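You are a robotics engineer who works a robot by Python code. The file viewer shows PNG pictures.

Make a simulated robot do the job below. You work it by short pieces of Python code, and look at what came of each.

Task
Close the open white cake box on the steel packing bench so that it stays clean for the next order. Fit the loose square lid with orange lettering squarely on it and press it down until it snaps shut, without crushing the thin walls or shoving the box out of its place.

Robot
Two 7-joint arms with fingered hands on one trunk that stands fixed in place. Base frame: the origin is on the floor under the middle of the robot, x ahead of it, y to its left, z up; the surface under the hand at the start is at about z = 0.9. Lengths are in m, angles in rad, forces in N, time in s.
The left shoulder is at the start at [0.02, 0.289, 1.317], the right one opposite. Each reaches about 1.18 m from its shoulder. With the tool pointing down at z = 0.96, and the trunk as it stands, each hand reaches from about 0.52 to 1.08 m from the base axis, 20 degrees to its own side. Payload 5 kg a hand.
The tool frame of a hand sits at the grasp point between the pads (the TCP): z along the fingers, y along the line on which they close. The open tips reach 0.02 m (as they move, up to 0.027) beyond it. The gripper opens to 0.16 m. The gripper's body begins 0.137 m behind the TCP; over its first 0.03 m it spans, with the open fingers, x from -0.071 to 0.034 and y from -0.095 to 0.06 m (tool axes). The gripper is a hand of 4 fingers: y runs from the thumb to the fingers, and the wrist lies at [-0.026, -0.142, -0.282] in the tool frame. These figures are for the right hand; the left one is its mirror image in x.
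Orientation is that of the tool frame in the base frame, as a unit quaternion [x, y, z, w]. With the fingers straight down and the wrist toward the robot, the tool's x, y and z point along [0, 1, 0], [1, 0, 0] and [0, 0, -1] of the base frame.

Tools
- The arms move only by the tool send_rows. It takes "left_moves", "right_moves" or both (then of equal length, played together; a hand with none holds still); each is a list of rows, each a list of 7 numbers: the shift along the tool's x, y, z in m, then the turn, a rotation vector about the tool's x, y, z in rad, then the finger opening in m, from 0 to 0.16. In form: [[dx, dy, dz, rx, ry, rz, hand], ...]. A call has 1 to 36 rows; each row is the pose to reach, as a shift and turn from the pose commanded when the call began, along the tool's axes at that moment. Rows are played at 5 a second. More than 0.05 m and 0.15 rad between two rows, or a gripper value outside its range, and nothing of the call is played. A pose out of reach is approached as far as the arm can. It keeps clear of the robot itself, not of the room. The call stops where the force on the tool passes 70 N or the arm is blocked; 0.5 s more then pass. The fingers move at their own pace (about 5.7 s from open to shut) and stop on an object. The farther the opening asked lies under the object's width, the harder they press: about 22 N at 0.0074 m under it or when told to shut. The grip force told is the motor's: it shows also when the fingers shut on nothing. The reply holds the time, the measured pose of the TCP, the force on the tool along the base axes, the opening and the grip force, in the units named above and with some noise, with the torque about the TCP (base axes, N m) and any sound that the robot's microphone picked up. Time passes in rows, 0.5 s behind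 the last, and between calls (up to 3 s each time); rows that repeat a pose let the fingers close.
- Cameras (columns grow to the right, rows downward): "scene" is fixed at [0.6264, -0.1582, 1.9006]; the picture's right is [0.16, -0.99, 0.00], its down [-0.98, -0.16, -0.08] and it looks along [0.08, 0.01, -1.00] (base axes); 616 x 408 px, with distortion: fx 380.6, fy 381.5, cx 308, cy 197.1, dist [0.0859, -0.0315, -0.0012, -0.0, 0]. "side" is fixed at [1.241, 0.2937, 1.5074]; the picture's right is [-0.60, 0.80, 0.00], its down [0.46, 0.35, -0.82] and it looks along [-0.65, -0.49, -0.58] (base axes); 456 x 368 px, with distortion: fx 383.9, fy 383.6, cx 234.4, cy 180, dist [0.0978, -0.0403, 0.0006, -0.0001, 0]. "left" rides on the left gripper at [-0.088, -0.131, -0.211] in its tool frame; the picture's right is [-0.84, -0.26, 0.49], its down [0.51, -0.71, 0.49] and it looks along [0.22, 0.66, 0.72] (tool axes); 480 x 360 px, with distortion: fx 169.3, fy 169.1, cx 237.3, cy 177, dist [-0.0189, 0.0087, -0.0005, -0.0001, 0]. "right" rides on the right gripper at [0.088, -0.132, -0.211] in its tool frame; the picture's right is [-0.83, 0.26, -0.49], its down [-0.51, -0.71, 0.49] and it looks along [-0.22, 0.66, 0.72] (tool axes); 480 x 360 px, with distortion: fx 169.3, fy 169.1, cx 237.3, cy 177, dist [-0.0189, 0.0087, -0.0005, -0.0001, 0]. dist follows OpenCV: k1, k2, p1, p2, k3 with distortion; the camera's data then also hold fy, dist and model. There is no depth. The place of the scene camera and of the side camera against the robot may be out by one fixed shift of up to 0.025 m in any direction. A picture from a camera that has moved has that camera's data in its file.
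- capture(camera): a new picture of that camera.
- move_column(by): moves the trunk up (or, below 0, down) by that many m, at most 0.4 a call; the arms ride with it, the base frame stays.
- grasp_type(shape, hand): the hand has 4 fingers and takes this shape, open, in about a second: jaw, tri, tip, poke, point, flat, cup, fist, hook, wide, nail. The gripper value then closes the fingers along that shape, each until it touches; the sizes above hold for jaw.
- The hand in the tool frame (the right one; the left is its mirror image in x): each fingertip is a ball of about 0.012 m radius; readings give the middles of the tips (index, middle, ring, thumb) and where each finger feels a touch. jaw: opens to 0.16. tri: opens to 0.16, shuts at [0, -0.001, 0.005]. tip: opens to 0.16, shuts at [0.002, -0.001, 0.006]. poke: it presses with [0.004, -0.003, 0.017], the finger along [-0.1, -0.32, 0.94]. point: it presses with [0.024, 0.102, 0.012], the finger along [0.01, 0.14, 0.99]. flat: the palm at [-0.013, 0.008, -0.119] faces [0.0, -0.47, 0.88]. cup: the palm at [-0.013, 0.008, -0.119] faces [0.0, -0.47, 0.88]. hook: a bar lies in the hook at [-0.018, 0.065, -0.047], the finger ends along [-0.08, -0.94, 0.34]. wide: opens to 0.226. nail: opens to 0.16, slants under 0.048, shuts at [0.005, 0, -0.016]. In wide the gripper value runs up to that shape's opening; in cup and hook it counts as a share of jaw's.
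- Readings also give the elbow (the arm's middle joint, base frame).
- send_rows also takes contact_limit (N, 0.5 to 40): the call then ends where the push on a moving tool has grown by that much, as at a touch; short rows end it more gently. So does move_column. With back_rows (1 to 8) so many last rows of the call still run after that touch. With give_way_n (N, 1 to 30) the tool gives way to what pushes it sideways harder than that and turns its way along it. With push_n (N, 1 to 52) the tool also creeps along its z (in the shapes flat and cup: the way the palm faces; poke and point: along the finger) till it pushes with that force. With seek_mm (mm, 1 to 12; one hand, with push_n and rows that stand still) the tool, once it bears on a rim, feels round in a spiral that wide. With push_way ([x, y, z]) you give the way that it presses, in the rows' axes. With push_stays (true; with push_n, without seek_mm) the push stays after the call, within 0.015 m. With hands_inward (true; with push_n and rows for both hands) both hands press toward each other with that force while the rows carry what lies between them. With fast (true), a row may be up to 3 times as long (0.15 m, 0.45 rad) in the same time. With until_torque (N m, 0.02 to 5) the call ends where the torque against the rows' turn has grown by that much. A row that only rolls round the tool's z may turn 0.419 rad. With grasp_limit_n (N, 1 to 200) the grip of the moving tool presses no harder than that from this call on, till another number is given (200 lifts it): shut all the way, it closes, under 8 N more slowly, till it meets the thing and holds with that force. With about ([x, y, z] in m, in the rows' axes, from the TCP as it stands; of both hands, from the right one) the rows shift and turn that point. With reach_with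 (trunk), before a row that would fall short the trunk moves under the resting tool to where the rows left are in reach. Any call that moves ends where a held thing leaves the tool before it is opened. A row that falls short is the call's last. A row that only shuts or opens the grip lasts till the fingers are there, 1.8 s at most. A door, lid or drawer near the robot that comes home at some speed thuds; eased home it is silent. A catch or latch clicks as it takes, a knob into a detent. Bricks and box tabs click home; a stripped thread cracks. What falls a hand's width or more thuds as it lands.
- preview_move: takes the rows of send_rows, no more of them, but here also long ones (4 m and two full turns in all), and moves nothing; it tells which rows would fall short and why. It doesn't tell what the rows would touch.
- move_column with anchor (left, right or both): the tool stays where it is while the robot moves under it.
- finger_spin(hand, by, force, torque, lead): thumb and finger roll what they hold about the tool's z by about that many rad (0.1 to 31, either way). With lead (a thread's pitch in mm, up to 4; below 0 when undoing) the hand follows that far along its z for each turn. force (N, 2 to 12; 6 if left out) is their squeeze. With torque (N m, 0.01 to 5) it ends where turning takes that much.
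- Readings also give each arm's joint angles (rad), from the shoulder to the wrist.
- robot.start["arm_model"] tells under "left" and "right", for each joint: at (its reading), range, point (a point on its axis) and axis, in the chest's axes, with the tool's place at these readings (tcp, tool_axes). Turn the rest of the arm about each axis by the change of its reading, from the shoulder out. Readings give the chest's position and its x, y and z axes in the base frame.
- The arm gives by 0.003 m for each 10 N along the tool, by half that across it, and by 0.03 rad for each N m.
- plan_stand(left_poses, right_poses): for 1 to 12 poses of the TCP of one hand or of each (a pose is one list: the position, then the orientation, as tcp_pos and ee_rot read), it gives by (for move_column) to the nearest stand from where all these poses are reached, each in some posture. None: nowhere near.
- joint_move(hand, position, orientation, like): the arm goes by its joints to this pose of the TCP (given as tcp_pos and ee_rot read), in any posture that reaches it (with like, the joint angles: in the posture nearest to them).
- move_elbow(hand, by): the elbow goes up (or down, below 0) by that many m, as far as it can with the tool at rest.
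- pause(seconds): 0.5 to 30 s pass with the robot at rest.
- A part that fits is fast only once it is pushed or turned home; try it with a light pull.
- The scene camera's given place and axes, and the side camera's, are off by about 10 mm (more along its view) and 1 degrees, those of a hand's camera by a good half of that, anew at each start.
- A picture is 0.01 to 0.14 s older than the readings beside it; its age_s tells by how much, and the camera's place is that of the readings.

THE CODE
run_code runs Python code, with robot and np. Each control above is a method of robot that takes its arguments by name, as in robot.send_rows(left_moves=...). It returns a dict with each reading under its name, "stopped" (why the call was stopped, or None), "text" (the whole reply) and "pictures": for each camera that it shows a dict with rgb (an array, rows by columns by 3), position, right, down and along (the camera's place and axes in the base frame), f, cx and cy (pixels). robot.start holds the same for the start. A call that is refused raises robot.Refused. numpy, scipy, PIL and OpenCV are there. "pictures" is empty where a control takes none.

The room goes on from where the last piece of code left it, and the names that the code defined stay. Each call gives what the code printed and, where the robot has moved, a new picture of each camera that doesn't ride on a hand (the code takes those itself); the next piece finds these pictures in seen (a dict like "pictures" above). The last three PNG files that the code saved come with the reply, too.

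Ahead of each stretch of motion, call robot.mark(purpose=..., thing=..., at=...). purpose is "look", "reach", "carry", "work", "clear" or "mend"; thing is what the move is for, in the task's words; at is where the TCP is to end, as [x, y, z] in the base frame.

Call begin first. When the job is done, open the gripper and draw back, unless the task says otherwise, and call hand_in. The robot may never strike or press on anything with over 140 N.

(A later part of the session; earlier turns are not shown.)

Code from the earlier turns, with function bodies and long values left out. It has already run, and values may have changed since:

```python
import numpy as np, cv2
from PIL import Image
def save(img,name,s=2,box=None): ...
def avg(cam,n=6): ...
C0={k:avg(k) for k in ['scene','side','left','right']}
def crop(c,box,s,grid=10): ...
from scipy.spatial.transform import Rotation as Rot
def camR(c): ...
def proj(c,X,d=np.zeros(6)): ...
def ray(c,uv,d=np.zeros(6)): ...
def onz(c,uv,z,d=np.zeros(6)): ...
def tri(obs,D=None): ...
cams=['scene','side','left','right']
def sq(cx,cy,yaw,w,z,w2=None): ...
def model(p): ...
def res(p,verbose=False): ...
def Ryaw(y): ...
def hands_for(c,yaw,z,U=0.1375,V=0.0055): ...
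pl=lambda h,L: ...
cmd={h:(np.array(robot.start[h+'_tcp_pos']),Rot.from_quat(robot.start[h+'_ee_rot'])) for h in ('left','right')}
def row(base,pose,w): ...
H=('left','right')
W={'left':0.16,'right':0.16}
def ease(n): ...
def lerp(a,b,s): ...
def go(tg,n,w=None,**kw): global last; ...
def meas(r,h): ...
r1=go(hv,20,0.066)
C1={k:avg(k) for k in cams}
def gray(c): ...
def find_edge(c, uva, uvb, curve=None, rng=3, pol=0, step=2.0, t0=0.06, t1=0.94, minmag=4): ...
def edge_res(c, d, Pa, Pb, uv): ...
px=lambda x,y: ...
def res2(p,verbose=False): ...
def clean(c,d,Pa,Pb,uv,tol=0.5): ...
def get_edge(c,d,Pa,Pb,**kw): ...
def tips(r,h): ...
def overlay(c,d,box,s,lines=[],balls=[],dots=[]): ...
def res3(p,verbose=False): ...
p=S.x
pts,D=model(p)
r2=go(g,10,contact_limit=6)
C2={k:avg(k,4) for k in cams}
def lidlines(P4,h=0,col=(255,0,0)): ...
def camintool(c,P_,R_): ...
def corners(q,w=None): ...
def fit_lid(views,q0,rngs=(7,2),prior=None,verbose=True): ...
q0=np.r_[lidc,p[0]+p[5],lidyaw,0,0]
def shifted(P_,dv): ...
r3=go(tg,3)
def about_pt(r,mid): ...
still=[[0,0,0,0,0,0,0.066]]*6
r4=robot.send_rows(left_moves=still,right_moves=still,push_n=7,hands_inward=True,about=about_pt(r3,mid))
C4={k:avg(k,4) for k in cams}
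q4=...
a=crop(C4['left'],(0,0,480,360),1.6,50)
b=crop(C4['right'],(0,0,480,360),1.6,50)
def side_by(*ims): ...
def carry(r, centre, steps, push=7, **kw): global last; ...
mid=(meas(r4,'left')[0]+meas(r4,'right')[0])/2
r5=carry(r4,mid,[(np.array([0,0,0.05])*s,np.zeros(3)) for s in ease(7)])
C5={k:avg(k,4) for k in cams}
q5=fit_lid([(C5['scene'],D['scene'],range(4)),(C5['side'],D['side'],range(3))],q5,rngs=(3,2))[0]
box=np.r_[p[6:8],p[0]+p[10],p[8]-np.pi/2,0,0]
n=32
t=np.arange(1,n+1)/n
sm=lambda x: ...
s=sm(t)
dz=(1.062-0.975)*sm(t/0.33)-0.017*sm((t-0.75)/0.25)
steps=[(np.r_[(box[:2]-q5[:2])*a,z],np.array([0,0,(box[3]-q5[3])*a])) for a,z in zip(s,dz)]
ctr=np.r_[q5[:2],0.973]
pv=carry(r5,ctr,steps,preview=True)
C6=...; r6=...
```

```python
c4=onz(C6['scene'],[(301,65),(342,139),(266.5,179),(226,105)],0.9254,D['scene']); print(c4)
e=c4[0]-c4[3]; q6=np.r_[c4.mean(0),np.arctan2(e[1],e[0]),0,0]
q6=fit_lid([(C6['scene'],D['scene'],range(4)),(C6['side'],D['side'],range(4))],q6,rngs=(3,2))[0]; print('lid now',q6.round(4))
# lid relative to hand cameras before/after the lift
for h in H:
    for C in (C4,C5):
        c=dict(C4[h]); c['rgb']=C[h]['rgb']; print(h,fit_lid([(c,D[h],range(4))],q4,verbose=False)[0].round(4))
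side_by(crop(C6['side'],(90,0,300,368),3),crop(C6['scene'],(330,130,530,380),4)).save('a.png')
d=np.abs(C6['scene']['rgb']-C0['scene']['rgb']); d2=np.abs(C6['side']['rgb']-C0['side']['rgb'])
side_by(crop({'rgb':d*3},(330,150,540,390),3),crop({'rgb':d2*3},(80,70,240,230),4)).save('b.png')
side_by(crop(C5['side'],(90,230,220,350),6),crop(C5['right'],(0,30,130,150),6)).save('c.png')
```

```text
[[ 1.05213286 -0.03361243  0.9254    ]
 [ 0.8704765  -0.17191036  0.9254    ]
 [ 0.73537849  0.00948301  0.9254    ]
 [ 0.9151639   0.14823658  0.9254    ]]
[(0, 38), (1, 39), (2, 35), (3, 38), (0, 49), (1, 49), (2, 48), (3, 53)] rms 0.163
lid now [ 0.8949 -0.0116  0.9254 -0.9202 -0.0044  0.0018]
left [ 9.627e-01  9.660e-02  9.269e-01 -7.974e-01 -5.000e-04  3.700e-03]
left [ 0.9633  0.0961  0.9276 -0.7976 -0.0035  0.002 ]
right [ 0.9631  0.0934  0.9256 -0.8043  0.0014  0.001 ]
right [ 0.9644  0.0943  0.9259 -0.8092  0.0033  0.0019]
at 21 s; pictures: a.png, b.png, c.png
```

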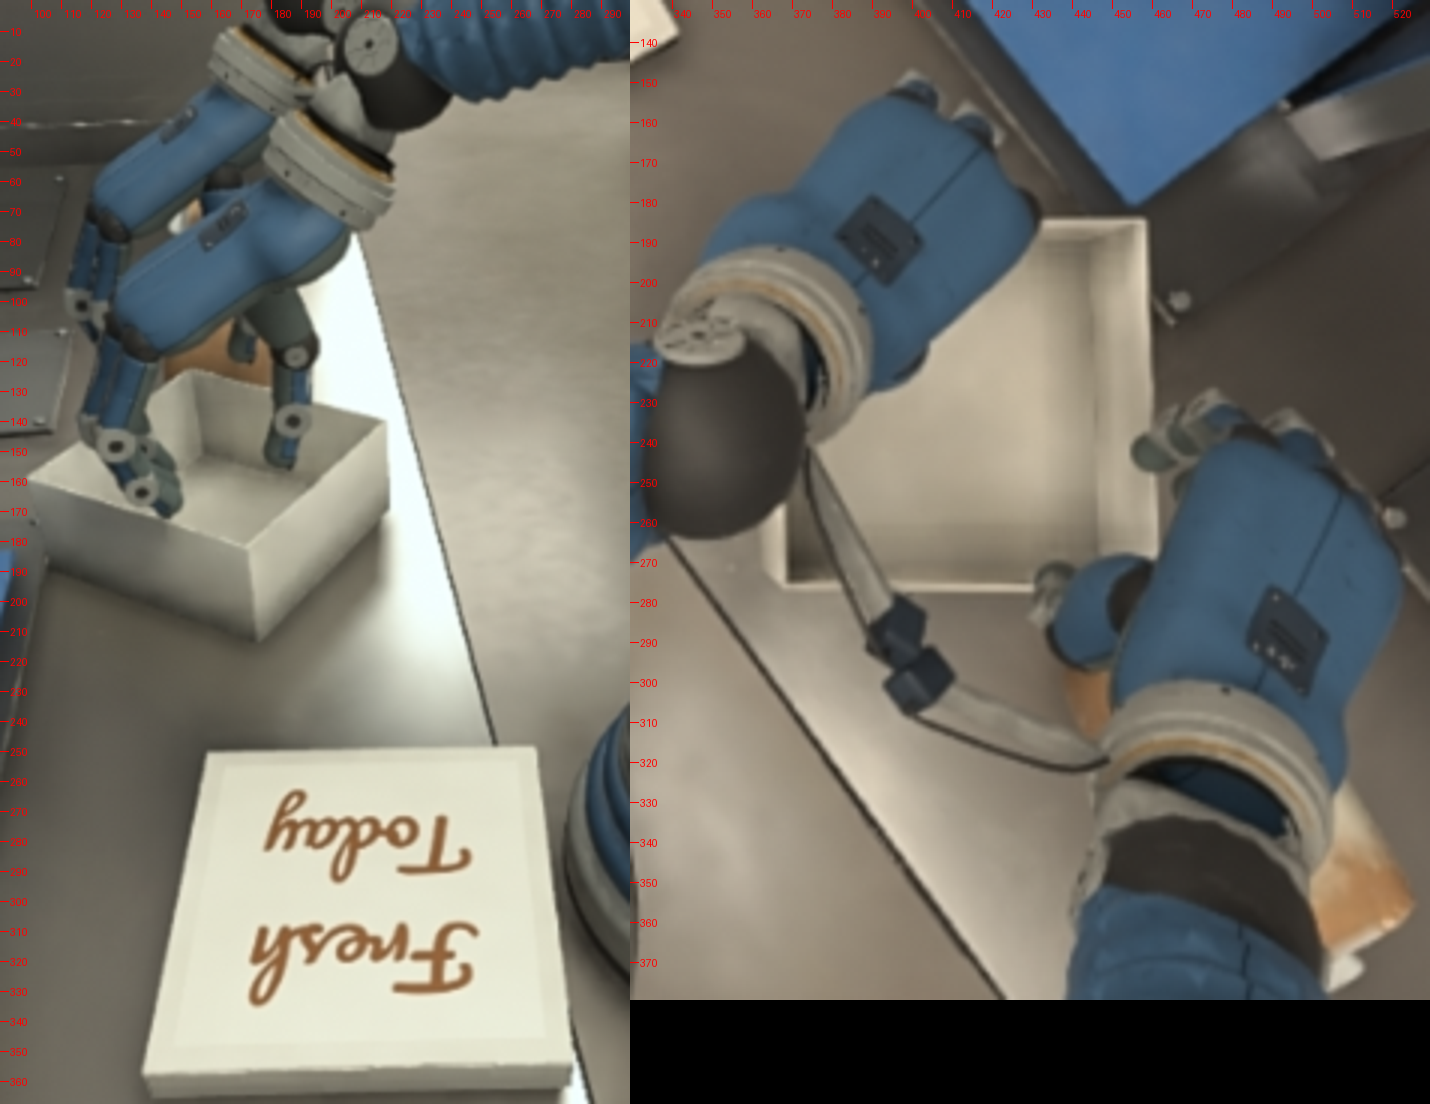

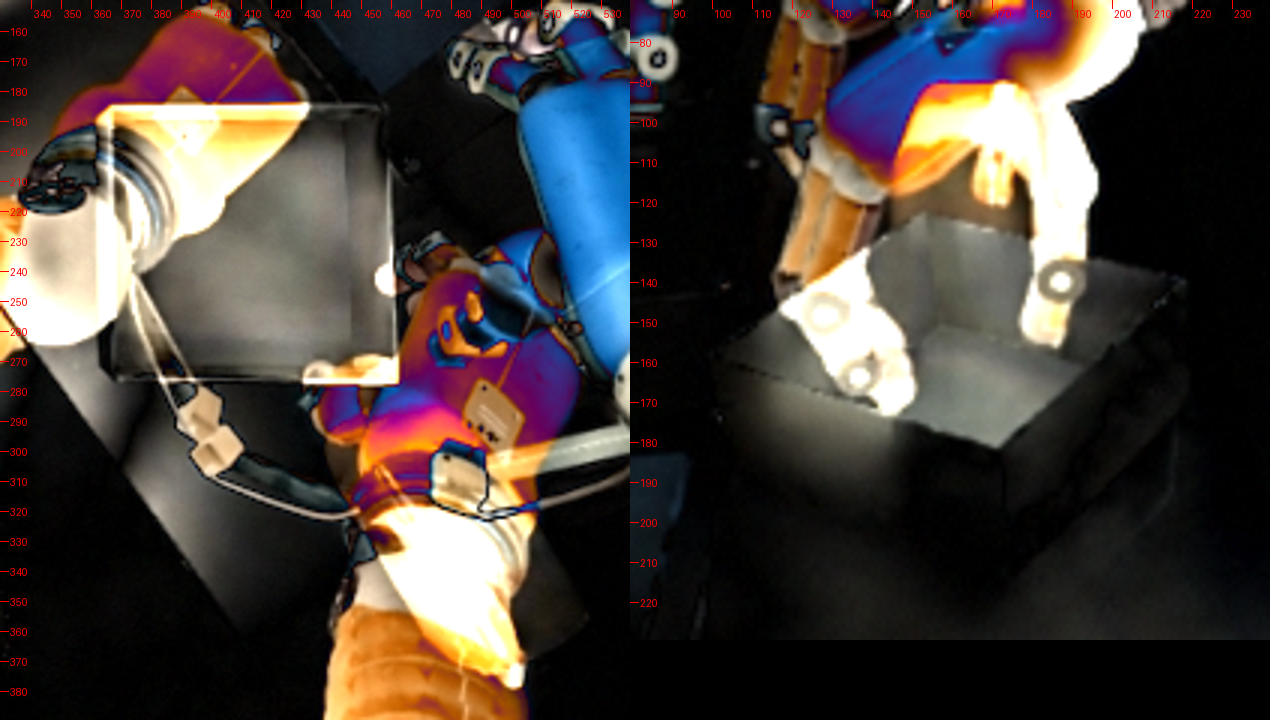

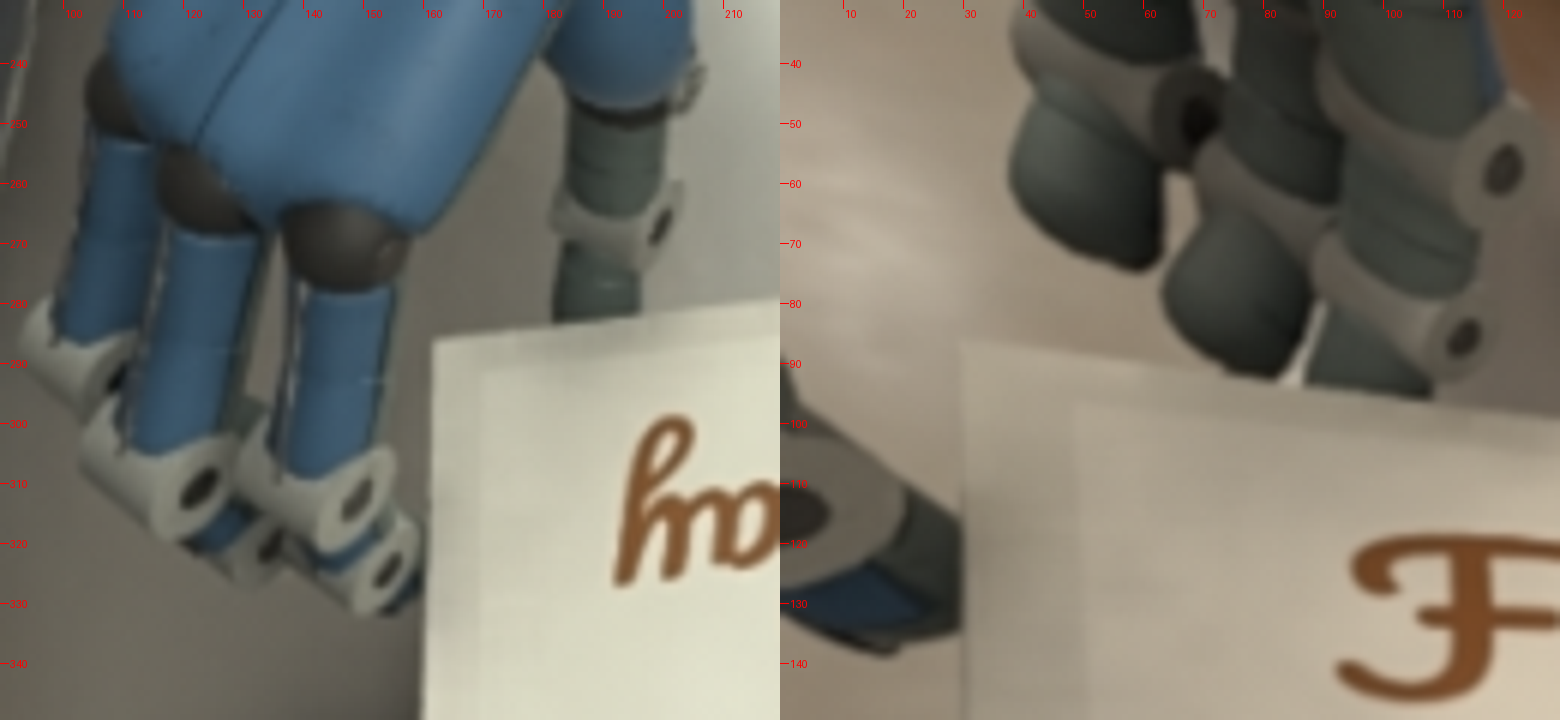

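```python
side_by(*[crop(C['left'],(185,125,270,270),4.5,20) for C in (C1,C2,C5,C6)]).save('a.png')
side_by(*[crop(C['right'],(210,125,295,270),4.5,20) for C in (C1,C2,C5,C6)]).save('b.png')
def track(a,b,x,y,r=5,s=8):
    A=cv2.resize(gray(a).astype(np.float32),None,fx=4,fy=4,interpolation=cv2.INTER_CUBIC); B_=cv2.resize(gray(b).astype(np.float32),None,fx=4,fy=4,interpolation=cv2.INTER_CUBIC)
    m=cv2.matchTemplate(B_[4*(y-r-s):4*(y+r+s),4*(x-r-s):4*(x+r+s)],A[4*(y-r):4*(y+r),4*(x-r):4*(x+r)],cv2.TM_CCOEFF_NORMED); _,v,_,l=cv2.minMaxLoc(m); return (np.array(l)/4-s),round(v,2)
for h,P_ in (('left',[(246,245),(228,176),(217,159)]),('right',[(233,239),(248,175),(259,158)])):
    for x,y in P_: print(h,x,y,[track(C1[h],C[h],x,y) for C in (C2,C4,C5,C6)])
```

```text
left 246 245 [(array([ 0.  , -0.25]), 0.92), (array([-0.25,  0.25]), 0.88), (array([ 0. , -0.5]), 0.92), (array([0.  , 0.25]), 0.94)]
left 228 176 [(array([-0.25,  0.25]), 0.98), (array([0., 0.]), 0.98), (array([-0.25, -0.25]), 0.97), (array([ 0.5 , -0.25]), 0.96)]
left 217 159 [(array([0.25, 0.  ]), 0.97), (array([0., 0.]), 0.94), (array([ 0.25, -0.5 ]), 0.97), (array([0., 0.]), 0.93)]
right 233 239 [(array([-0.25,  0.25]), 0.95), (array([0.5, 1.5]), 0.97), (array([-0.25,  0.5 ]), 0.94), (array([0., 0.]), 0.96)]
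right 248 175 [(array([0., 0.]), 0.99), (array([0., 0.]), 0.96), (array([0., 0.]), 0.97), (array([0.25, 0.25]), 0.9)]
right 259 158 [(array([0., 0.]), 0.99), (array([-0.25,  0.  ]), 0.97), (array([-0.25,  0.  ]), 0.98), (array([ 0.  , -0.25]), 0.99)]
at 21 s; pictures: a.png, b.png
```

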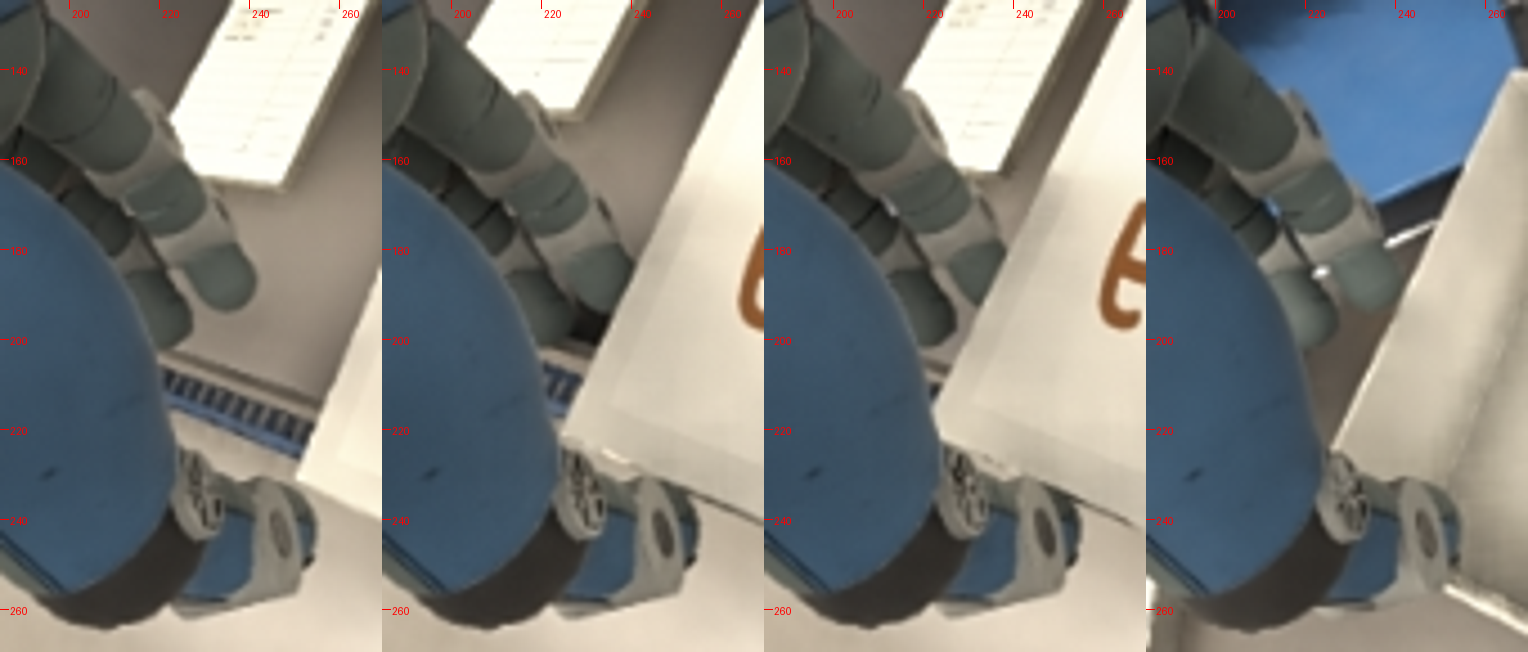

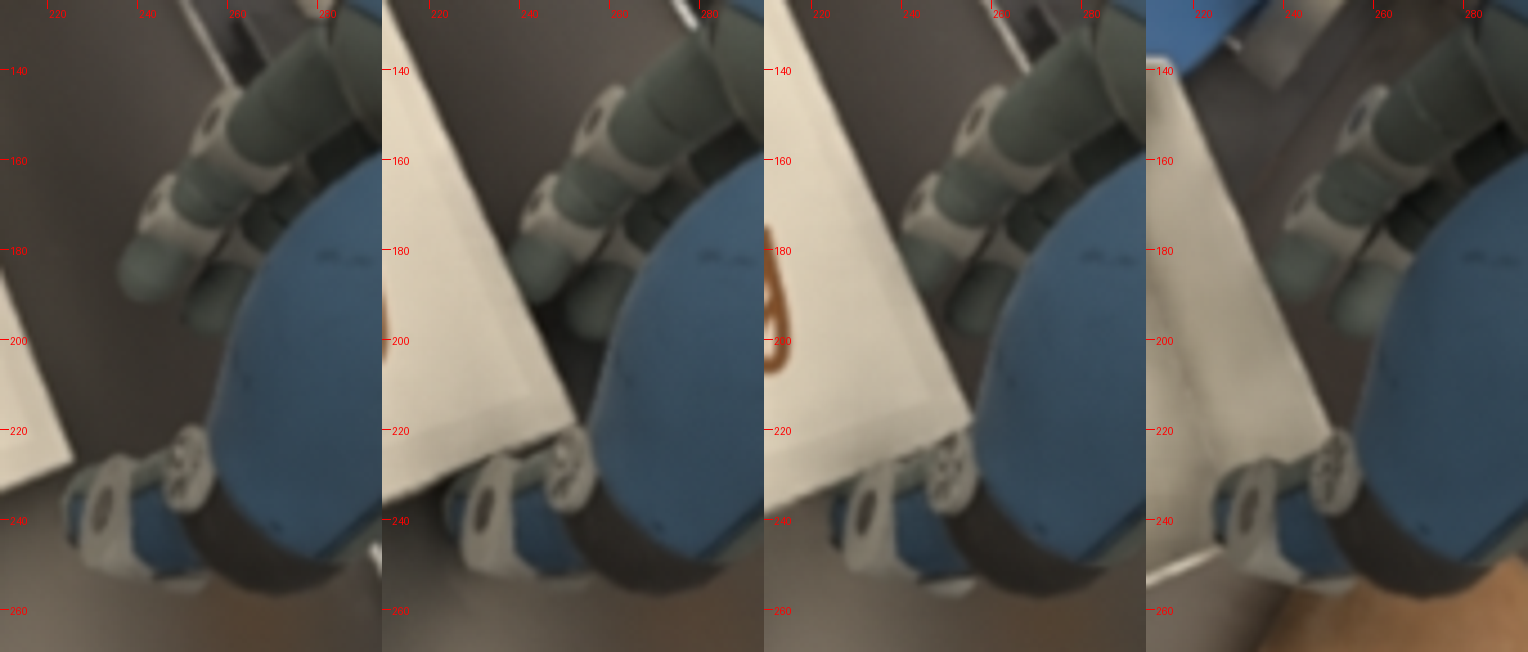

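```python
for h in H: cmd[h]=meas(r6,h)
def side_hands(c,yaw,z,gap=0.0,toe=0.085):
    ex,ey,_=Ryaw(yaw).as_matrix().T; m=np.r_[c[:2],z]; U=0.114+0.0175+gap
    return {'left':(m+U*ex,Ryaw(yaw+toe)),'right':(m-U*ex,Ryaw(yaw-toe))}
def pvpath(path,w=0.066): print(robot.preview_move(**{h+'_moves':[row(cmd[h],x[h],w) for x in path] for h in H})['text'][:900],'\n')
ya,yb=q6[3]+np.pi/2,box[3]+np.pi/2
pvpath([side_hands(q6,ya,1.04,0.02),side_hands(q6,ya,0.92),side_hands(q6,ya,1.04)]+[side_hands(q6[:2]+(box[:2]-q6[:2])*s,ya+(yb-ya)*s,1.04) for s in np.linspace(.2,1,5)]+[side_hands(box,yb,0.995)])
ya,yb=q6[3]+np.pi/4,box[3]+np.pi/4
pvpath([hands_for(q6,ya,1.04,0.15),hands_for(q6,ya,0.92),hands_for(q6,ya,1.04)]+[hands_for(q6[:2]+(box[:2]-q6[:2])*s,ya+(yb-ya)*s,1.04) for s in np.linspace(.2,1,5)]+[hands_for(box,yb,0.995)])
```

```text
every row is in reach
left fingertips at the last pose, as now bent (base frame): [[0.686, -0.236, 0.989], [0.68, -0.207, 0.989], [0.672, -0.178, 0.995], [0.594, -0.248, 0.989]]
right fingertips at the last pose, as now bent (base frame): [[0.72, -0.483, 0.988], [0.722, -0.513, 0.988], [0.724, -0.542, 0.995], [0.63, -0.5, 0.991]] 

every row is in reach
left fingertips at the last pose, as now bent (base frame): [[0.776, -0.293, 0.989], [0.794, -0.269, 0.99], [0.811, -0.245, 0.997], [0.707, -0.23, 0.991]]
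right fingertips at the last pose, as now bent (base frame): [[0.622, -0.498, 0.989], [0.604, -0.522, 0.99], [0.587, -0.546, 0.996], [0.542, -0.453, 0.992]]
at 21 s; pictures: scene, side
```

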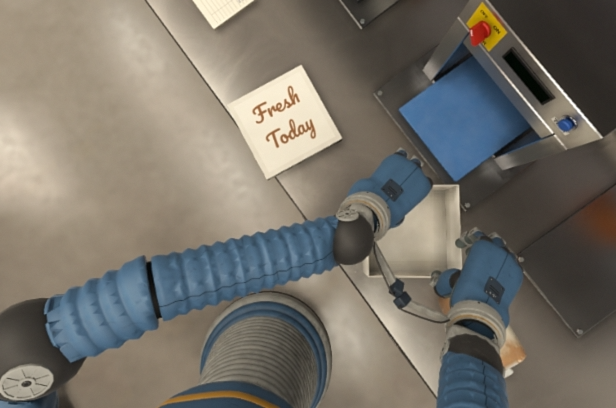

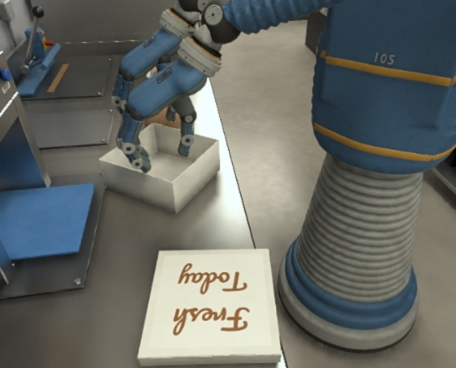

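```python
AM=robot.start['arm_model']
def fk(h,q,chest):
    m=AM[h]; Rm=np.eye(3); t=np.zeros(3); ax=[];pt=[]
    for i in range(7):
        a=Rm@np.array(m['axis'][i]); a/=np.linalg.norm(a); c=Rm@np.array(m['point'][i])+t; ax.append(a); pt.append(c)
        Q=Rot.from_rotvec(a*(q[i]-m['at'][i])).as_matrix(); Rm=Q@Rm; t=Q@(t-c)+c
    x=Rm@np.array(m['tcp'])+t; T=Rm@np.array(m['tool_axes']).T
    cp,ca=chest; J=np.array([np.r_[ca@np.cross(a,x-c),ca@a] for a,c in zip(ax,pt)]).T
    return cp+ca@x,Rot.from_matrix(ca@T),J,np.array([cp+ca@c for c in pt])
ch=lambda r,dz=0:(np.array(r['chest position'])+[0,0,dz],np.array(r['chest axes']).T)
def ik(h,q,pose,chest):
    q=np.array(q,float)
    for _ in range(6):
        x,Rm,J,_=fk(h,q,chest); e=np.r_[pose[0]-x,(pose[1]*Rm.inv()).as_rotvec()]
        q+=J.T@np.linalg.solve(J@J.T+1e-5*np.eye(6),e)
    return q
for r in (robot.start,r1,r2,r5,r6):
    print([ (fk(h,r[h+'_joint angles'],ch(r))[0]-meas(r,h)[0]).round(4) for h in H])
np.set_printoptions(suppress=True,linewidth=160)
Q={}
for h in H:
    q=r5[h+'_joint angles']; x0,Ra,_,_=fk(h,q,ch(r5)); Q[h]=[np.array(q)]
    for dv,rv in steps:
        Rr=Rot.from_rotvec(rv); q=ik(h,q,(ctr+dv+Rr.apply(x0-ctr),Rr*Ra),ch(r5)); Q[h].append(q)
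    print(h); print(np.array(Q[h])[::2].round(2)); print(r6[h+'_joint angles'])
def simpath(path,r,dz=0):
    for h in H:
        q=r[h+'_joint angles']; a=fk(h,q,ch(r,dz))[:2]; print(h)
        for x in path:
            for s in np.linspace(.1,1,10): q=ik(h,q,lerp(a,x[h],s),ch(r,dz))
            a=x[h]; o=fk(h,q,ch(r,dz)); print(q.round(2),o[3][3].round(2),np.linalg.svd(o[2])[1][-1].round(3))
ya,yb=q6[3]+np.pi/2,box[3]+np.pi/2
simpath([side_hands(q6,ya,1.04,0.02),side_hands(q6,ya,0.92)]+[side_hands(q6[:2]+(box[:2]-q6[:2])*s,ya+(yb-ya)*s,1.04) for s in np.linspace(.2,1,5)]+[side_hands(box,yb,0.995)],r6)
```

```text
[array([-0.0096,  0.0001,  0.0085]), array([-0.011 ,  0.    ,  0.0074])]
[array([-0.0065,  0.0003,  0.008 ]), array([-0.0087,  0.0007,  0.0085])]
[array([-0.0075,  0.0003,  0.0073]), array([-0.0089,  0.0005,  0.0089])]
[array([-0.0074, -0.001 ,  0.0079]), array([-0.0089, -0.0004,  0.0096])]
[array([-0.0073,  0.0017,  0.0073]), array([-0.0095,  0.0029,  0.0075])]
left
[[ 1.82  0.3   0.8   0.97  1.74  0.63 -2.4 ]
 [ 1.84  0.3   0.8   0.98  1.74  0.64 -2.39]
 [ 1.87  0.3   0.81  1.02  1.74  0.65 -2.39]
 [ 1.91  0.29  0.81  1.07  1.74  0.67 -2.38]
 [ 1.96  0.28  0.83  1.12  1.74  0.69 -2.37]
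 [ 1.98  0.26  0.84  1.17  1.74  0.69 -2.35]
 [ 2.    0.23  0.84  1.22  1.72  0.68 -2.32]
 [ 2.01  0.19  0.85  1.25  1.71  0.67 -2.3 ]
 [ 2.02  0.15  0.87  1.28  1.7   0.66 -2.28]
 [ 2.02  0.1   0.89  1.29  1.7   0.66 -2.27]
 [ 2.02  0.05  0.91  1.29  1.7   0.66 -2.27]
 [ 2.02 -0.01  0.94  1.28  1.7   0.66 -2.28]
 [ 2.01 -0.05  0.96  1.26  1.71  0.66 -2.29]
 [ 2.   -0.1   0.98  1.24  1.72  0.67 -2.3 ]
 [ 1.99 -0.14  0.99  1.22  1.72  0.66 -2.31]
 [ 1.97 -0.16  0.99  1.2   1.72  0.66 -2.32]
 [ 1.97 -0.17  0.99  1.19  1.72  0.66 -2.32]]
[1.941, -0.202, 1.054, 1.182, 1.655, 0.698, -2.272]
right
[[ 1.89 -0.33 -0.09  0.78 -0.05 -0.47  0.38]
 [ 1.93 -0.33 -0.09  0.83 -0.05 -0.46  0.38]
 [ 2.   -0.33 -0.08  0.93 -0.04 -0.43  0.39]
 [ 2.1  -0.32 -0.06  1.07 -0.03 -0.39  0.39]
 [ 2.2  -0.31 -0.06  1.22 -0.02 -0.34  0.4 ]
 [ 2.28 -0.3  -0.06  1.37 -0.01 -0.29  0.41]
 [ 2.35 -0.28 -0.08  1.51  0.   -0.22  0.42]
 [ 2.41 -0.27 -0.1   1.65  0.01 -0.15  0.43]
 [ 2.46 -0.25 -0.12  1.77  0.01 -0.09  0.43]
 [ 2.51 -0.22 -0.16  1.89  0.02 -0.03  0.43]
 [ 2.55 -0.2  -0.19  1.98  0.01  0.02  0.43]
 [ 2.58 -0.17 -0.23  2.06  0.01  0.06  0.43]
 [ 2.6  -0.14 -0.28  2.13  0.    0.1   0.42]
 [ 2.62 -0.11 -0.31  2.18 -0.01  0.13  0.41]
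 [ 2.62 -0.09 -0.35  2.21 -0.01  0.17  0.41]
 [ 2.61 -0.07 -0.37  2.23 -0.02  0.19  0.4 ]
 [ 2.61 -0.06 -0.38  2.24 -0.02  0.2   0.4 ]]
[2.59, -0.103, -0.323, 2.222, 0.037, 0.199, 0.419]
left
[ 2.12  0.03  0.68  1.38  1.69  1.1  -1.21] [0.42 0.28 1.53] 0.178
[ 1.93 -0.05  0.61  1.27  1.61  1.03 -1.11] [0.45 0.25 1.45] 0.162
[ 2.12 -0.06  0.73  1.39  1.69  1.11 -1.2 ] [0.41 0.24 1.53] 0.179
[ 2.14 -0.13  0.78  1.43  1.68  1.1  -1.18] [0.4  0.21 1.53] 0.184
[ 2.15 -0.2   0.83  1.44  1.68  1.1  -1.18] [0.4  0.17 1.54] 0.184
[ 2.15 -0.29  0.89  1.41  1.68  1.1  -1.2 ] [0.38 0.13 1.53] 0.182
[ 2.15 -0.38  0.94  1.36  1.68  1.1  -1.23] [0.37 0.1  1.52] 0.175
[ 2.09 -0.41  0.89  1.35  1.64  1.07 -1.18] [0.38 0.08 1.5 ] 0.173
right
[ 1.65 -0.01  0.69  0.2  -0.37 -0.92 -0.55] [ 0.47 -0.27  1.33] 0.007
[ 1.56  0.01  0.68  0.33 -0.38 -0.72 -0.55] [ 0.47 -0.27  1.29] 0.028
[ 2.01  0.25  0.51  1.04 -0.44 -0.49 -0.28] [ 0.43 -0.38  1.48] 0.131
[ 2.18  0.35  0.35  1.34 -0.46 -0.33 -0.19] [ 0.39 -0.43  1.53] 0.162
[ 2.32  0.42  0.19  1.57 -0.48 -0.21 -0.14] [ 0.34 -0.47  1.57] 0.18
[ 2.46  0.49  0.03  1.73 -0.49 -0.12 -0.12] [ 0.3 -0.5  1.6] 0.192
[ 2.58  0.56 -0.14  1.85 -0.5  -0.06 -0.12] [ 0.25 -0.53  1.62] 0.201
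[ 2.49  0.56 -0.13  1.85 -0.5   0.02 -0.13] [ 0.27 -0.53  1.6 ] 0.197
at 21 s; pictures: none, as the robot has not moved
```

```python
for h in H: cmd[h]=meas(r6,h)
g=hands_for(q6,q6[3]+np.pi/4,0.922,U=0.149,V=0.0042)
robot.mark(purpose='mend',thing='square lid with orange lettering',at=[float(x) for x in g['right'][0]])
m0=(cmd['left'][0]+cmd['right'][0])/2; y0=-0.634; y1=q6[3]+np.pi/4; U0=np.linalg.norm(cmd['left'][0]-cmd['right'][0])/2
n=30; mv={h+'_moves':[] for h in H}
a0=hands_for(m0,y0,m0[2],U0,0)
for t in np.arange(1,n+1)/n:
    s=sm(t/0.8); z=m0[2]+0.02*sm(t/0.25)+(0.922-m0[2]-0.02)*sm((t-0.55)/0.45)
    x=hands_for(m0[:2]+(q6[:2]-m0[:2])*s,y0+(y1-y0)*s,z,U0+(0.149-U0)*sm(t/0.3),0.0042*s)
    for h in H:
        k=1-sm(t/0.3)
        P_=(x[h][0]+k*(cmd[h][0]-a0[h][0]),x[h][1]*Rot.from_rotvec(k*(a0[h][1].inv()*cmd[h][1]).as_rotvec()))
        mv[h+'_moves'].append(row(cmd[h],P_,0.066))
pv=robot.preview_move(**mv); print(pv['text'])
if 'every row is in reach' in pv['text']:
    r7=robot.send_rows(**mv); print(r7['text'])
    for h in H:
        cmd[h]=g[h]; print(h,(meas(r7,h)[0]-cmd[h][0]).round(4),(cmd[h][1].inv()*meas(r7,h)[1]).as_rotvec().round(4)); print(tips(r7,h).round(4))
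    C7={k:avg(k,4) for k in cams}
    q7=fit_lid([(C7['scene'],D['scene'],range(4)),(C7['side'],D['side'],range(4))],q6,rngs=(3,2))[0]; print(q7.round(4))
    for h in H: print(h,fit_lid([(C7[h],D[h],range(4))],q6)[0].round(4))
    side_by(crop(C7['left'],(0,0,480,360),1.6,50),crop(C7['right'],(0,0,480,360),1.6,50)).save('a.png')
```

```text
every row is in reach
left fingertips at the last pose, as now bent (base frame): [[0.963, 0.124, 0.924], [0.968, 0.153, 0.924], [0.971, 0.183, 0.931], [0.873, 0.146, 0.925]]
right fingertips at the last pose, as now bent (base frame): [[0.925, -0.157, 0.91], [0.921, -0.186, 0.91], [0.918, -0.215, 0.916], [0.834, -0.154, 0.913]]
time: 27.8
left_tcp_pos: [0.9188, 0.1404, 0.9304]
left_ee_rot: [0.752, 0.659, 0.007, 0.001]
left_force: [-0.3, 0.1, 0.0]
left_ft_torque: [-0.03, 0.05, -0.02]
left_grip_width: 0.0671
left_grip_force: 0.0
left_shape: jaw
left_fingertips: [[-0.0108, 0.0457, 0.006], [0.0186, 0.0454, 0.0054], [0.0483, 0.0463, 0.0003], [-0.0005, -0.0468, 0.0034]]
left_joint angles: [1.813, 0.264, 0.808, 1.143, 1.522, 0.569, -2.199]
left_elbow: [0.4534, 0.3818, 1.3973]
right_tcp_pos: [0.8808, -0.1608, 0.9213]
right_ee_rot: [0.757, 0.653, -0.005, 0.003]
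right_force: [-2.3, 0.1, 8.3]
right_ft_torque: [0.09, -0.33, 0.03]
right_grip_width: 0.0654
right_grip_force: 0.0
right_shape: jaw
right_fingertips: [[0.011, 0.0431, 0.0057], [-0.0195, 0.045, 0.0066], [-0.0485, 0.0465, 0.0001], [-0.0003, -0.0466, 0.0036]]
right_touch: [[0.0164, 0.0451, 0.0211], -, -, -]
right_joint angles: [2.053, -0.319, -0.148, 1.312, 0.035, -0.131, 0.414]
right_elbow: [0.4137, -0.1565, 1.4825]
left joints allow a turn about the tool's z of: [0.349, -1.222]
right joints allow a turn about the tool's z of: [0.175, -1.396]
trunk travel left (down, up): [-0.319, 0.371]
chest position: [0.0123, 0.0001, 1.3158]
chest axes: [[1.0, 0.0, -0.0093], [0.0, 1.0, -0.001], [0.0093, 0.001, 1.0]]
left [-0.0003  0.0049  0.0084] [-0.0107  0.0092 -0.0032]
[[0.9628 0.1237 0.9248]
 [0.9663 0.1529 0.9257]
 [0.971  0.1822 0.931 ]
 [0.8724 0.1461 0.9265]]
right [ 0.0017 -0.001  -0.0007] [ 0.0021 -0.0115  0.0125]
[[ 0.925  -0.1563  0.9154]
 [ 0.9224 -0.1868  0.9148]
 [ 0.9197 -0.2156  0.9217]
 [ 0.8346 -0.1543  0.9178]]
[(0, 28), (1, 25), (2, 35), (3, 38), (0, 49), (1, 49), (2, 8), (3, 32)] rms 0.229
[ 0.895  -0.0117  0.9252 -0.9208 -0.0059  0.002 ]
[(0, 91), (2, 71), (3, 54)] rms 0.13
left [ 0.8956 -0.0102  0.925  -0.9225 -0.0076 -0.0013]
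[(0, 55), (1, 117), (3, 82)] rms 0.183
right [ 0.8941 -0.0106  0.9258 -0.9202 -0.0023  0.0015]
at 28 s; pictures: scene, side, a.png
```

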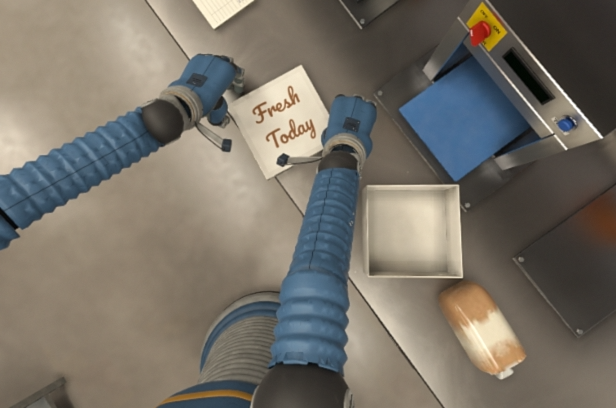

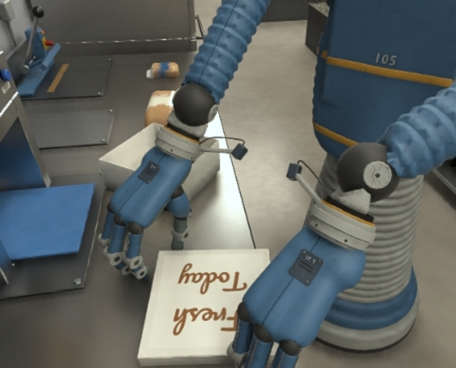

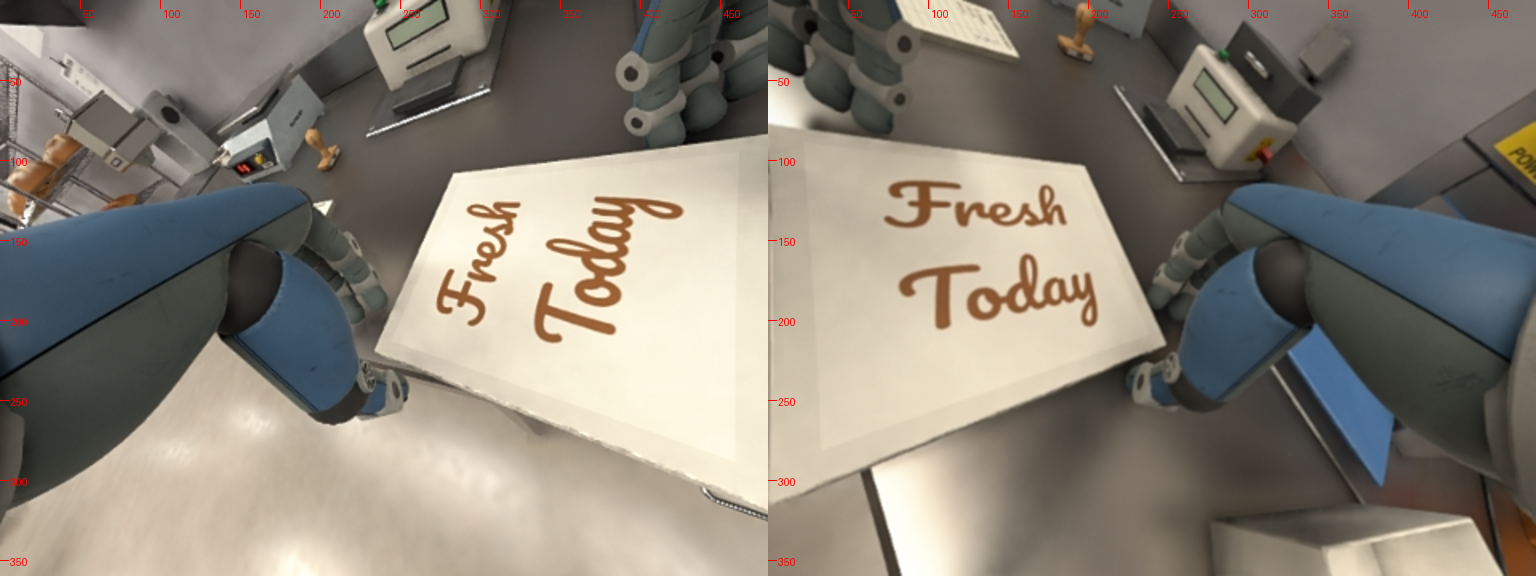

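```python
def get_cmd(r,hands=H,N=14):
    rs=np.random.RandomState(1); out={}
    for h in hands:
        P_,R_=meas(r,h); T=np.array(r[h+'_fingertips']); A=[];Bp=[]
        sgn=1 if h=='left' else -1
        for i in range(N):
            dv=np.array([rs.uniform(-.25,.02),sgn*rs.uniform(0,.3),rs.uniform(-.1,.25)])*(i>1)+rs.uniform(-.002,.002,3)
            dl=R_.inv().apply(dv)
            pv=robot.preview_move(**{h+'_moves':[list(map(float,np.r_[dl,0,0,0,W[h]]))]})
            if 'every row is in reach' not in pv['text']: continue
            k=[k for k in pv if k.startswith(h+' fingertips') or k.startswith('fingertips')][0]
            A+=list(T+dl); Bp+=pv[k]
        A=np.array(A);Bp=np.array(Bp); Rr,_=Rot.align_vectors(Bp-Bp.mean(0),A-A.mean(0)); t=Bp.mean(0)-Rr.apply(A.mean(0))
        out[h]=(t,Rr); print(h,len(A)//4,'rms',np.std(Rr.apply(A)+t-Bp).round(5),'cmd',t.round(4),'meas-cmd',(P_-t).round(4),(Rr.inv()*R_).as_rotvec().round(4))
    return out
cmd.update(get_cmd(r7))
```

```text
left 14 rms 0.0005 cmd [0.9194 0.1407 0.9293] meas-cmd [-0.0006 -0.0003  0.0011] [ 0.0026 -0.0045  0.0026]
right 14 rms 0.00041 cmd [ 0.8792 -0.1608  0.9163] meas-cmd [0.0016 0.     0.005 ] [-0.0076 -0.0002  0.0016]
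at 28 s; pictures: scene, side
```

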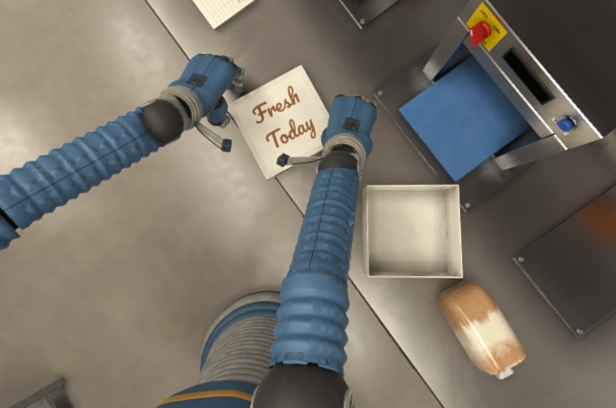

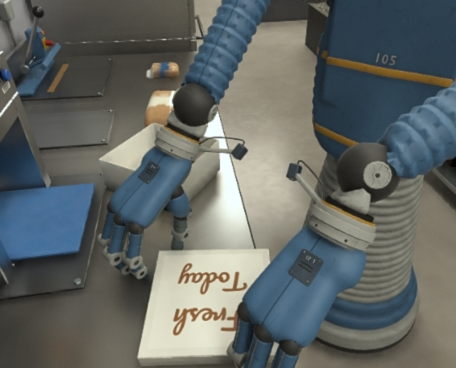

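```python
def grip_pose(c,yaw,z,U,V=0.0042,pitch=0.02):
    x=hands_for(c,yaw+np.pi/4,z,U,V); return {h:(x[h][0],x[h][1]*Rot.from_rotvec([-pitch,0,0])) for h in H}
ga=grip_pose(q6,q6[3],0.9208,0.144); gb=grip_pose(q6,q6[3],0.9208,0.1325)
print((gb['right'][0]+gb['right'][1].apply(np.array(r7['right_fingertips']))).round(4))
def play(path,w=None,**kw):
    # path: list of {hand:(pos,rot)}
    global last
    mv={h+'_moves':[row(cmd[h],x[h],W[h] if w is None else w[h][i]) for i,x in enumerate(path)] for h in path[0]}
    if kw.pop('preview',False): return robot.preview_move(**mv)
    last=robot.send_rows(**mv,**kw); print(last['text'])
    for h in path[0]:
        cmd[h]=path[-1][h]; W[h]=mv[h+'_moves'][-1][6]
    if last['stopped']: print('STOPPED',last['stopped']); cmd.update(get_cmd(last,list(path[0])))
    return last
seg=lambda a,b,ss:[{h:lerp(a[h],b[h],s) for h in b} for s in ss]
r8=play(seg(cmd,ga,[.3,.7,1])+seg(ga,gb,[.25,.45,.65,.8,.92,1,1,1]))
C8={k:avg(k,4) for k in cams}
q8=fit_lid([(C8['scene'],D['scene'],range(4)),(C8['side'],D['side'],range(4))],q6,rngs=(3,2))[0]; print(q8.round(4))
for h in H: print(h,fit_lid([(C8[h],D[h],range(4))],q6)[0].round(4)); print(tips(r8,h).round(4))
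side_by(crop(C8['left'],(0,0,480,360),1.6,50),crop(C8['right'],(0,0,480,360),1.6,50)).save('a.png')
```

```text
[[ 0.9256 -0.1384  0.916 ]
 [ 0.9234 -0.1689  0.9151]
 [ 0.9208 -0.1978  0.9216]
 [ 0.8352 -0.1375  0.9163]]
time: 30.1
left_tcp_pos: [0.9188, 0.1232, 0.9216]
left_ee_rot: [0.751, 0.66, 0.008, 0.005]
left_force: [0.4, 6.2, 0.0]
left_mean force: [0.13, 5.3, -0.57]
left_ft_torque: [0.05, 0.06, 0.04]
left_grip_width: 0.0659
left_grip_force: 0.1
left_shape: jaw
left_fingertips: [[-0.0108, 0.0452, 0.0059], [0.0186, 0.0454, 0.0054], [0.0483, 0.0463, 0.0003], [0.0012, -0.0462, 0.005]]
left_touch: [[-0.0183, 0.0373, 0.0064], -, -, [-0.0084, -0.0386, 0.0049]]
left_joint angles: [1.806, 0.236, 0.799, 1.145, 1.491, 0.56, -2.138]
left_elbow: [0.4546, 0.367, 1.3939]
right_tcp_pos: [0.8821, -0.1474, 0.9214]
right_ee_rot: [0.754, 0.657, 0.004, 0.007]
right_force: [-0.5, -7.3, 2.1]
right_mean force: [-0.63, -6.27, 2.1]
right_ft_torque: [0.0, 0.1, -0.01]
right_grip_width: 0.0667
right_grip_force: 0.1
right_shape: jaw
right_fingertips: [[0.0098, 0.0459, 0.0061], [-0.0195, 0.045, 0.0066], [-0.0485, 0.0465, 0.0001], [-0.0009, -0.0477, 0.0057]]
right_touch: [[0.0186, 0.0378, 0.0061], -, -, [0.0071, -0.0466, 0.0114]]
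right_joint angles: [2.056, -0.342, -0.147, 1.321, 0.044, -0.11, 0.422]
right_elbow: [0.4107, -0.1421, 1.4819]
left joints allow a turn about the tool's z of: [0.349, -1.222]
right joints allow a turn about the tool's z of: [0.0, -1.396]
trunk travel left (down, up): [-0.319, 0.371]
chest position: [0.0123, 0.0014, 1.3146]
chest axes: [[1.0, 0.0, -0.01], [0.0, 1.0, -0.0008], [0.01, 0.0008, 1.0]]
[(0, 25), (1, 24), (2, 29), (3, 36), (0, 49), (1, 49), (3, 36)] rms 0.246
[ 0.8963 -0.0137  0.9258 -0.9209 -0.0014 -0.0018]
[(0, 86), (1, 104), (2, 93), (3, 55)] rms 0.206
left [ 0.897  -0.0118  0.9243 -0.9161 -0.0045 -0.0052]
[[0.9623 0.1067 0.9165]
 [0.9663 0.1358 0.9171]
 [0.9709 0.1652 0.9224]
 [0.8732 0.1303 0.9158]]
[(0, 54), (1, 95), (2, 58), (3, 75)] rms 0.2
right [ 0.8962 -0.0143  0.925  -0.9198 -0.001  -0.0049]
[[ 0.929  -0.144   0.916 ]
 [ 0.9241 -0.1729  0.9156]
 [ 0.9215 -0.2018  0.9222]
 [ 0.8348 -0.1418  0.9149]]
at 30 s; pictures: scene, side, a.png
```

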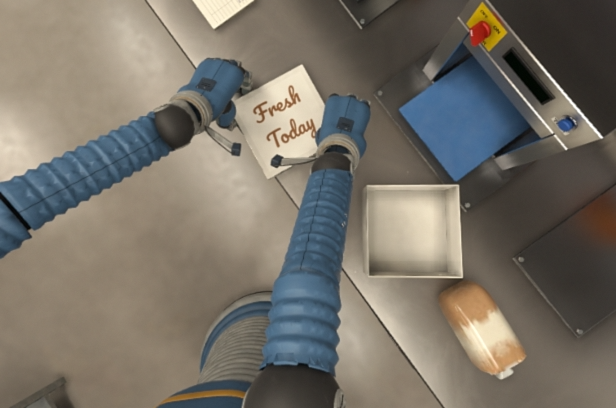

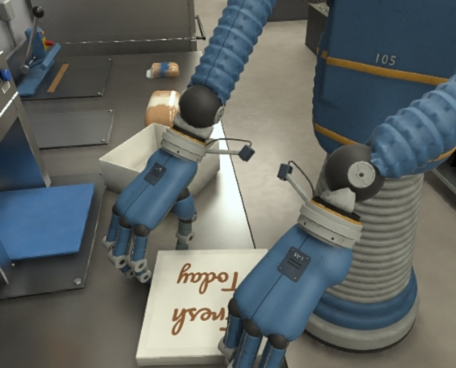

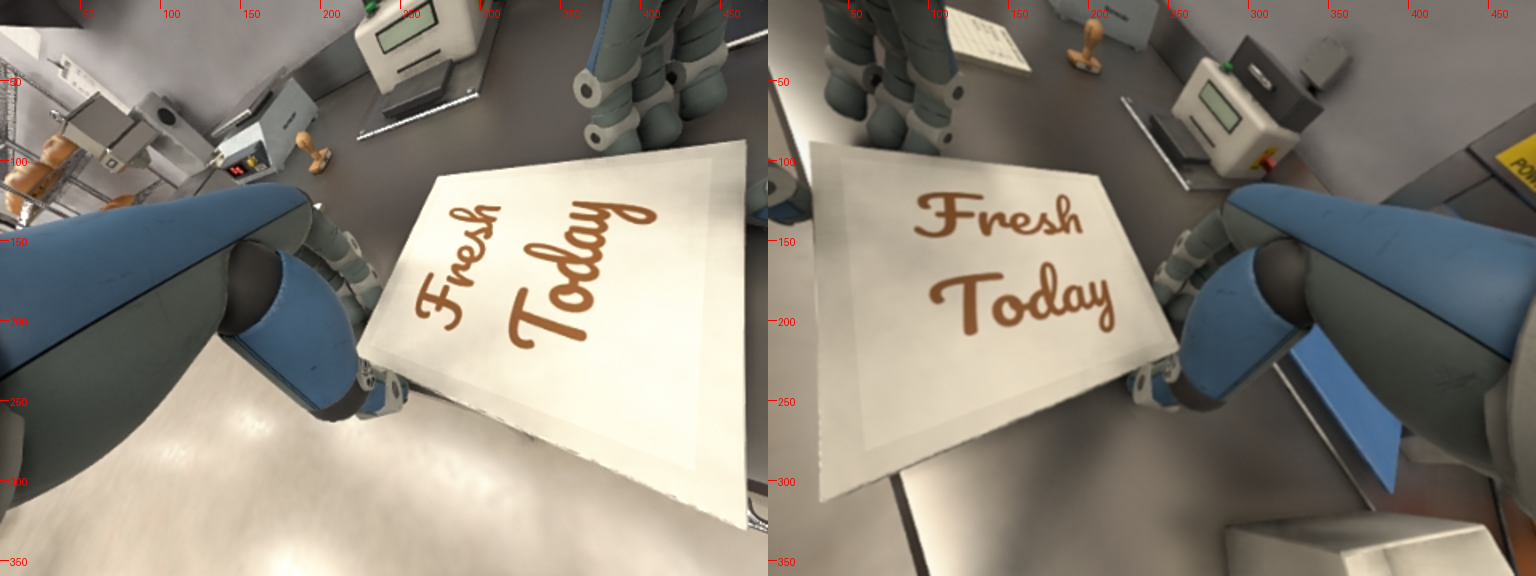

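```python
robot.mark(purpose='carry',thing='square lid with orange lettering',at=[0.584,-0.477,1.0])
ST=dict(c=q6[:2].copy(),yaw=q6[3],z=0.9208,U=0.1325)
def state_path(a,b,ss): return [grip_pose(*[a[k]+(b[k]-a[k])*s for k in('c','yaw','z','U')]) for s in ss]
def trap(n,r=4):
    v=np.minimum(1,np.minimum(np.arange(1,n+1),np.arange(n,0,-1))/r); return np.cumsum(v)/v.sum()
dirv=(box[:2]-q6[:2]); dist=np.linalg.norm(dirv); dirv/=dist
n=18; path=[]
for t in np.arange(1,n+1)/n:
    path.append(grip_pose(q6[:2]+dirv*0.055*sm((t-0.3)/0.7),q6[3],0.9208+0.025*sm((t-0.12)/0.88),0.1325-0.0035*sm(t/0.22)))
ST=dict(c=q6[:2]+dirv*0.055,yaw=q6[3],z=0.9458,U=0.129)
r9=play(path)
def inhand(C):
    for h in H:
        c=dict(C8[h]); c['rgb']=C[h]['rgb']; q=fit_lid([(c,D[h],range(4))],q8,verbose=False)[0]; print(h,'in hand',q.round(4),'corner z',corners(q)[:,2].round(4))
def guess(): return np.r_[ST['c']+(q8[:2]-q6[:2]),ST['z']+0.0045,ST['yaw'],0,0]
def check(n=4):
    C={k:avg(k,n) for k in cams}; inhand(C)
    for h in H: print(h,'meas-cmd',(meas(last,h)[0]-cmd[h][0]).round(4),(cmd[h][1].inv()*meas(last,h)[1]).as_rotvec().round(4))
    q=fit_lid([(C['scene'],D['scene'],range(4)),(C['side'],D['side'],range(4))],guess(),rngs=(3,2))[0]; print('fixed',q.round(4),'vs',guess().round(4))
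    return C,q
inhand(C8); C9,q9=check()
```

```text
time: 34.4
left_tcp_pos: [0.8881, 0.0757, 0.9443]
left_ee_rot: [0.752, 0.659, 0.009, 0.003]
left_force: [1.5, 13.2, -0.5]
left_ft_torque: [0.08, -0.04, -0.17]
left_grip_width: 0.0654
left_grip_force: 0.1
left_shape: jaw
left_fingertips: [[-0.0111, 0.045, 0.0067], [0.0186, 0.0454, 0.0054], [0.0483, 0.0463, 0.0003], [0.0001, -0.0472, 0.0045]]
left_touch: [[-0.0177, 0.0384, 0.0054], -, -, [-0.0078, -0.0393, 0.0051]]
left_joint angles: [1.876, 0.195, 0.789, 1.253, 1.428, 0.604, -1.986]
left_elbow: [0.4506, 0.3499, 1.4263]
right_tcp_pos: [0.8493, -0.1915, 0.9453]
right_ee_rot: [0.754, 0.657, 0.002, 0.009]
right_force: [-0.8, -12.7, 0.5]
right_ft_torque: [-0.09, -0.01, 0.01]
right_grip_width: 0.0673
right_grip_force: 0.1
right_shape: jaw
right_fingertips: [[0.0105, 0.0448, 0.0056], [-0.0195, 0.045, 0.0066], [-0.0485, 0.0465, 0.0001], [0.0001, -0.0471, 0.0036]]
right_touch: [[0.0163, 0.0375, 0.0058], -, -, [0.0081, -0.0394, 0.0045]]
right_joint angles: [2.159, -0.274, -0.108, 1.487, 0.014, -0.031, 0.37]
right_elbow: [0.398, -0.1733, 1.5281]
left joints allow a turn about the tool's z of: [0.349, -1.222]
right joints allow a turn about the tool's z of: [0.175, -1.745]
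trunk travel left (down, up): [-0.319, 0.371]
chest position: [0.0134, -0.0004, 1.3156]
chest axes: [[1.0, 0.0, -0.0099], [0.0, 1.0, -0.0002], [0.0099, 0.0002, 1.0]]
left in hand [ 0.897  -0.0118  0.9243 -0.9164 -0.0045 -0.0052] corner z [0.9253 0.9249 0.9234 0.9237]
right in hand [ 0.8961 -0.0142  0.925  -0.9186 -0.0011 -0.005 ] corner z [0.9258 0.9251 0.9242 0.9249]
left in hand [ 0.8964 -0.0114  0.9251 -0.9215 -0.0094  0.0025] corner z [0.9249 0.9266 0.9252 0.9235]
right in hand [ 0.8967 -0.0145  0.9256 -0.9247  0.004   0.0005] corner z [0.9254 0.925  0.9258 0.9262]
left meas-cmd [ 0.0021  0.0059 -0.0015] [ 0.0036  0.0096 -0.0031]
right meas-cmd [-0.0021 -0.0057 -0.0005] [ 0.0038 -0.0089  0.0024]
[(0, 26), (1, 18), (2, 32), (3, 38), (0, 43), (1, 30), (3, 38)] rms 0.218
fixed [ 0.8655 -0.0593  0.9495 -0.928  -0.0012  0.0001] vs [ 0.8659 -0.0595  0.9503 -0.9202  0.      0.    ]
at 34 s; pictures: scene, side
```

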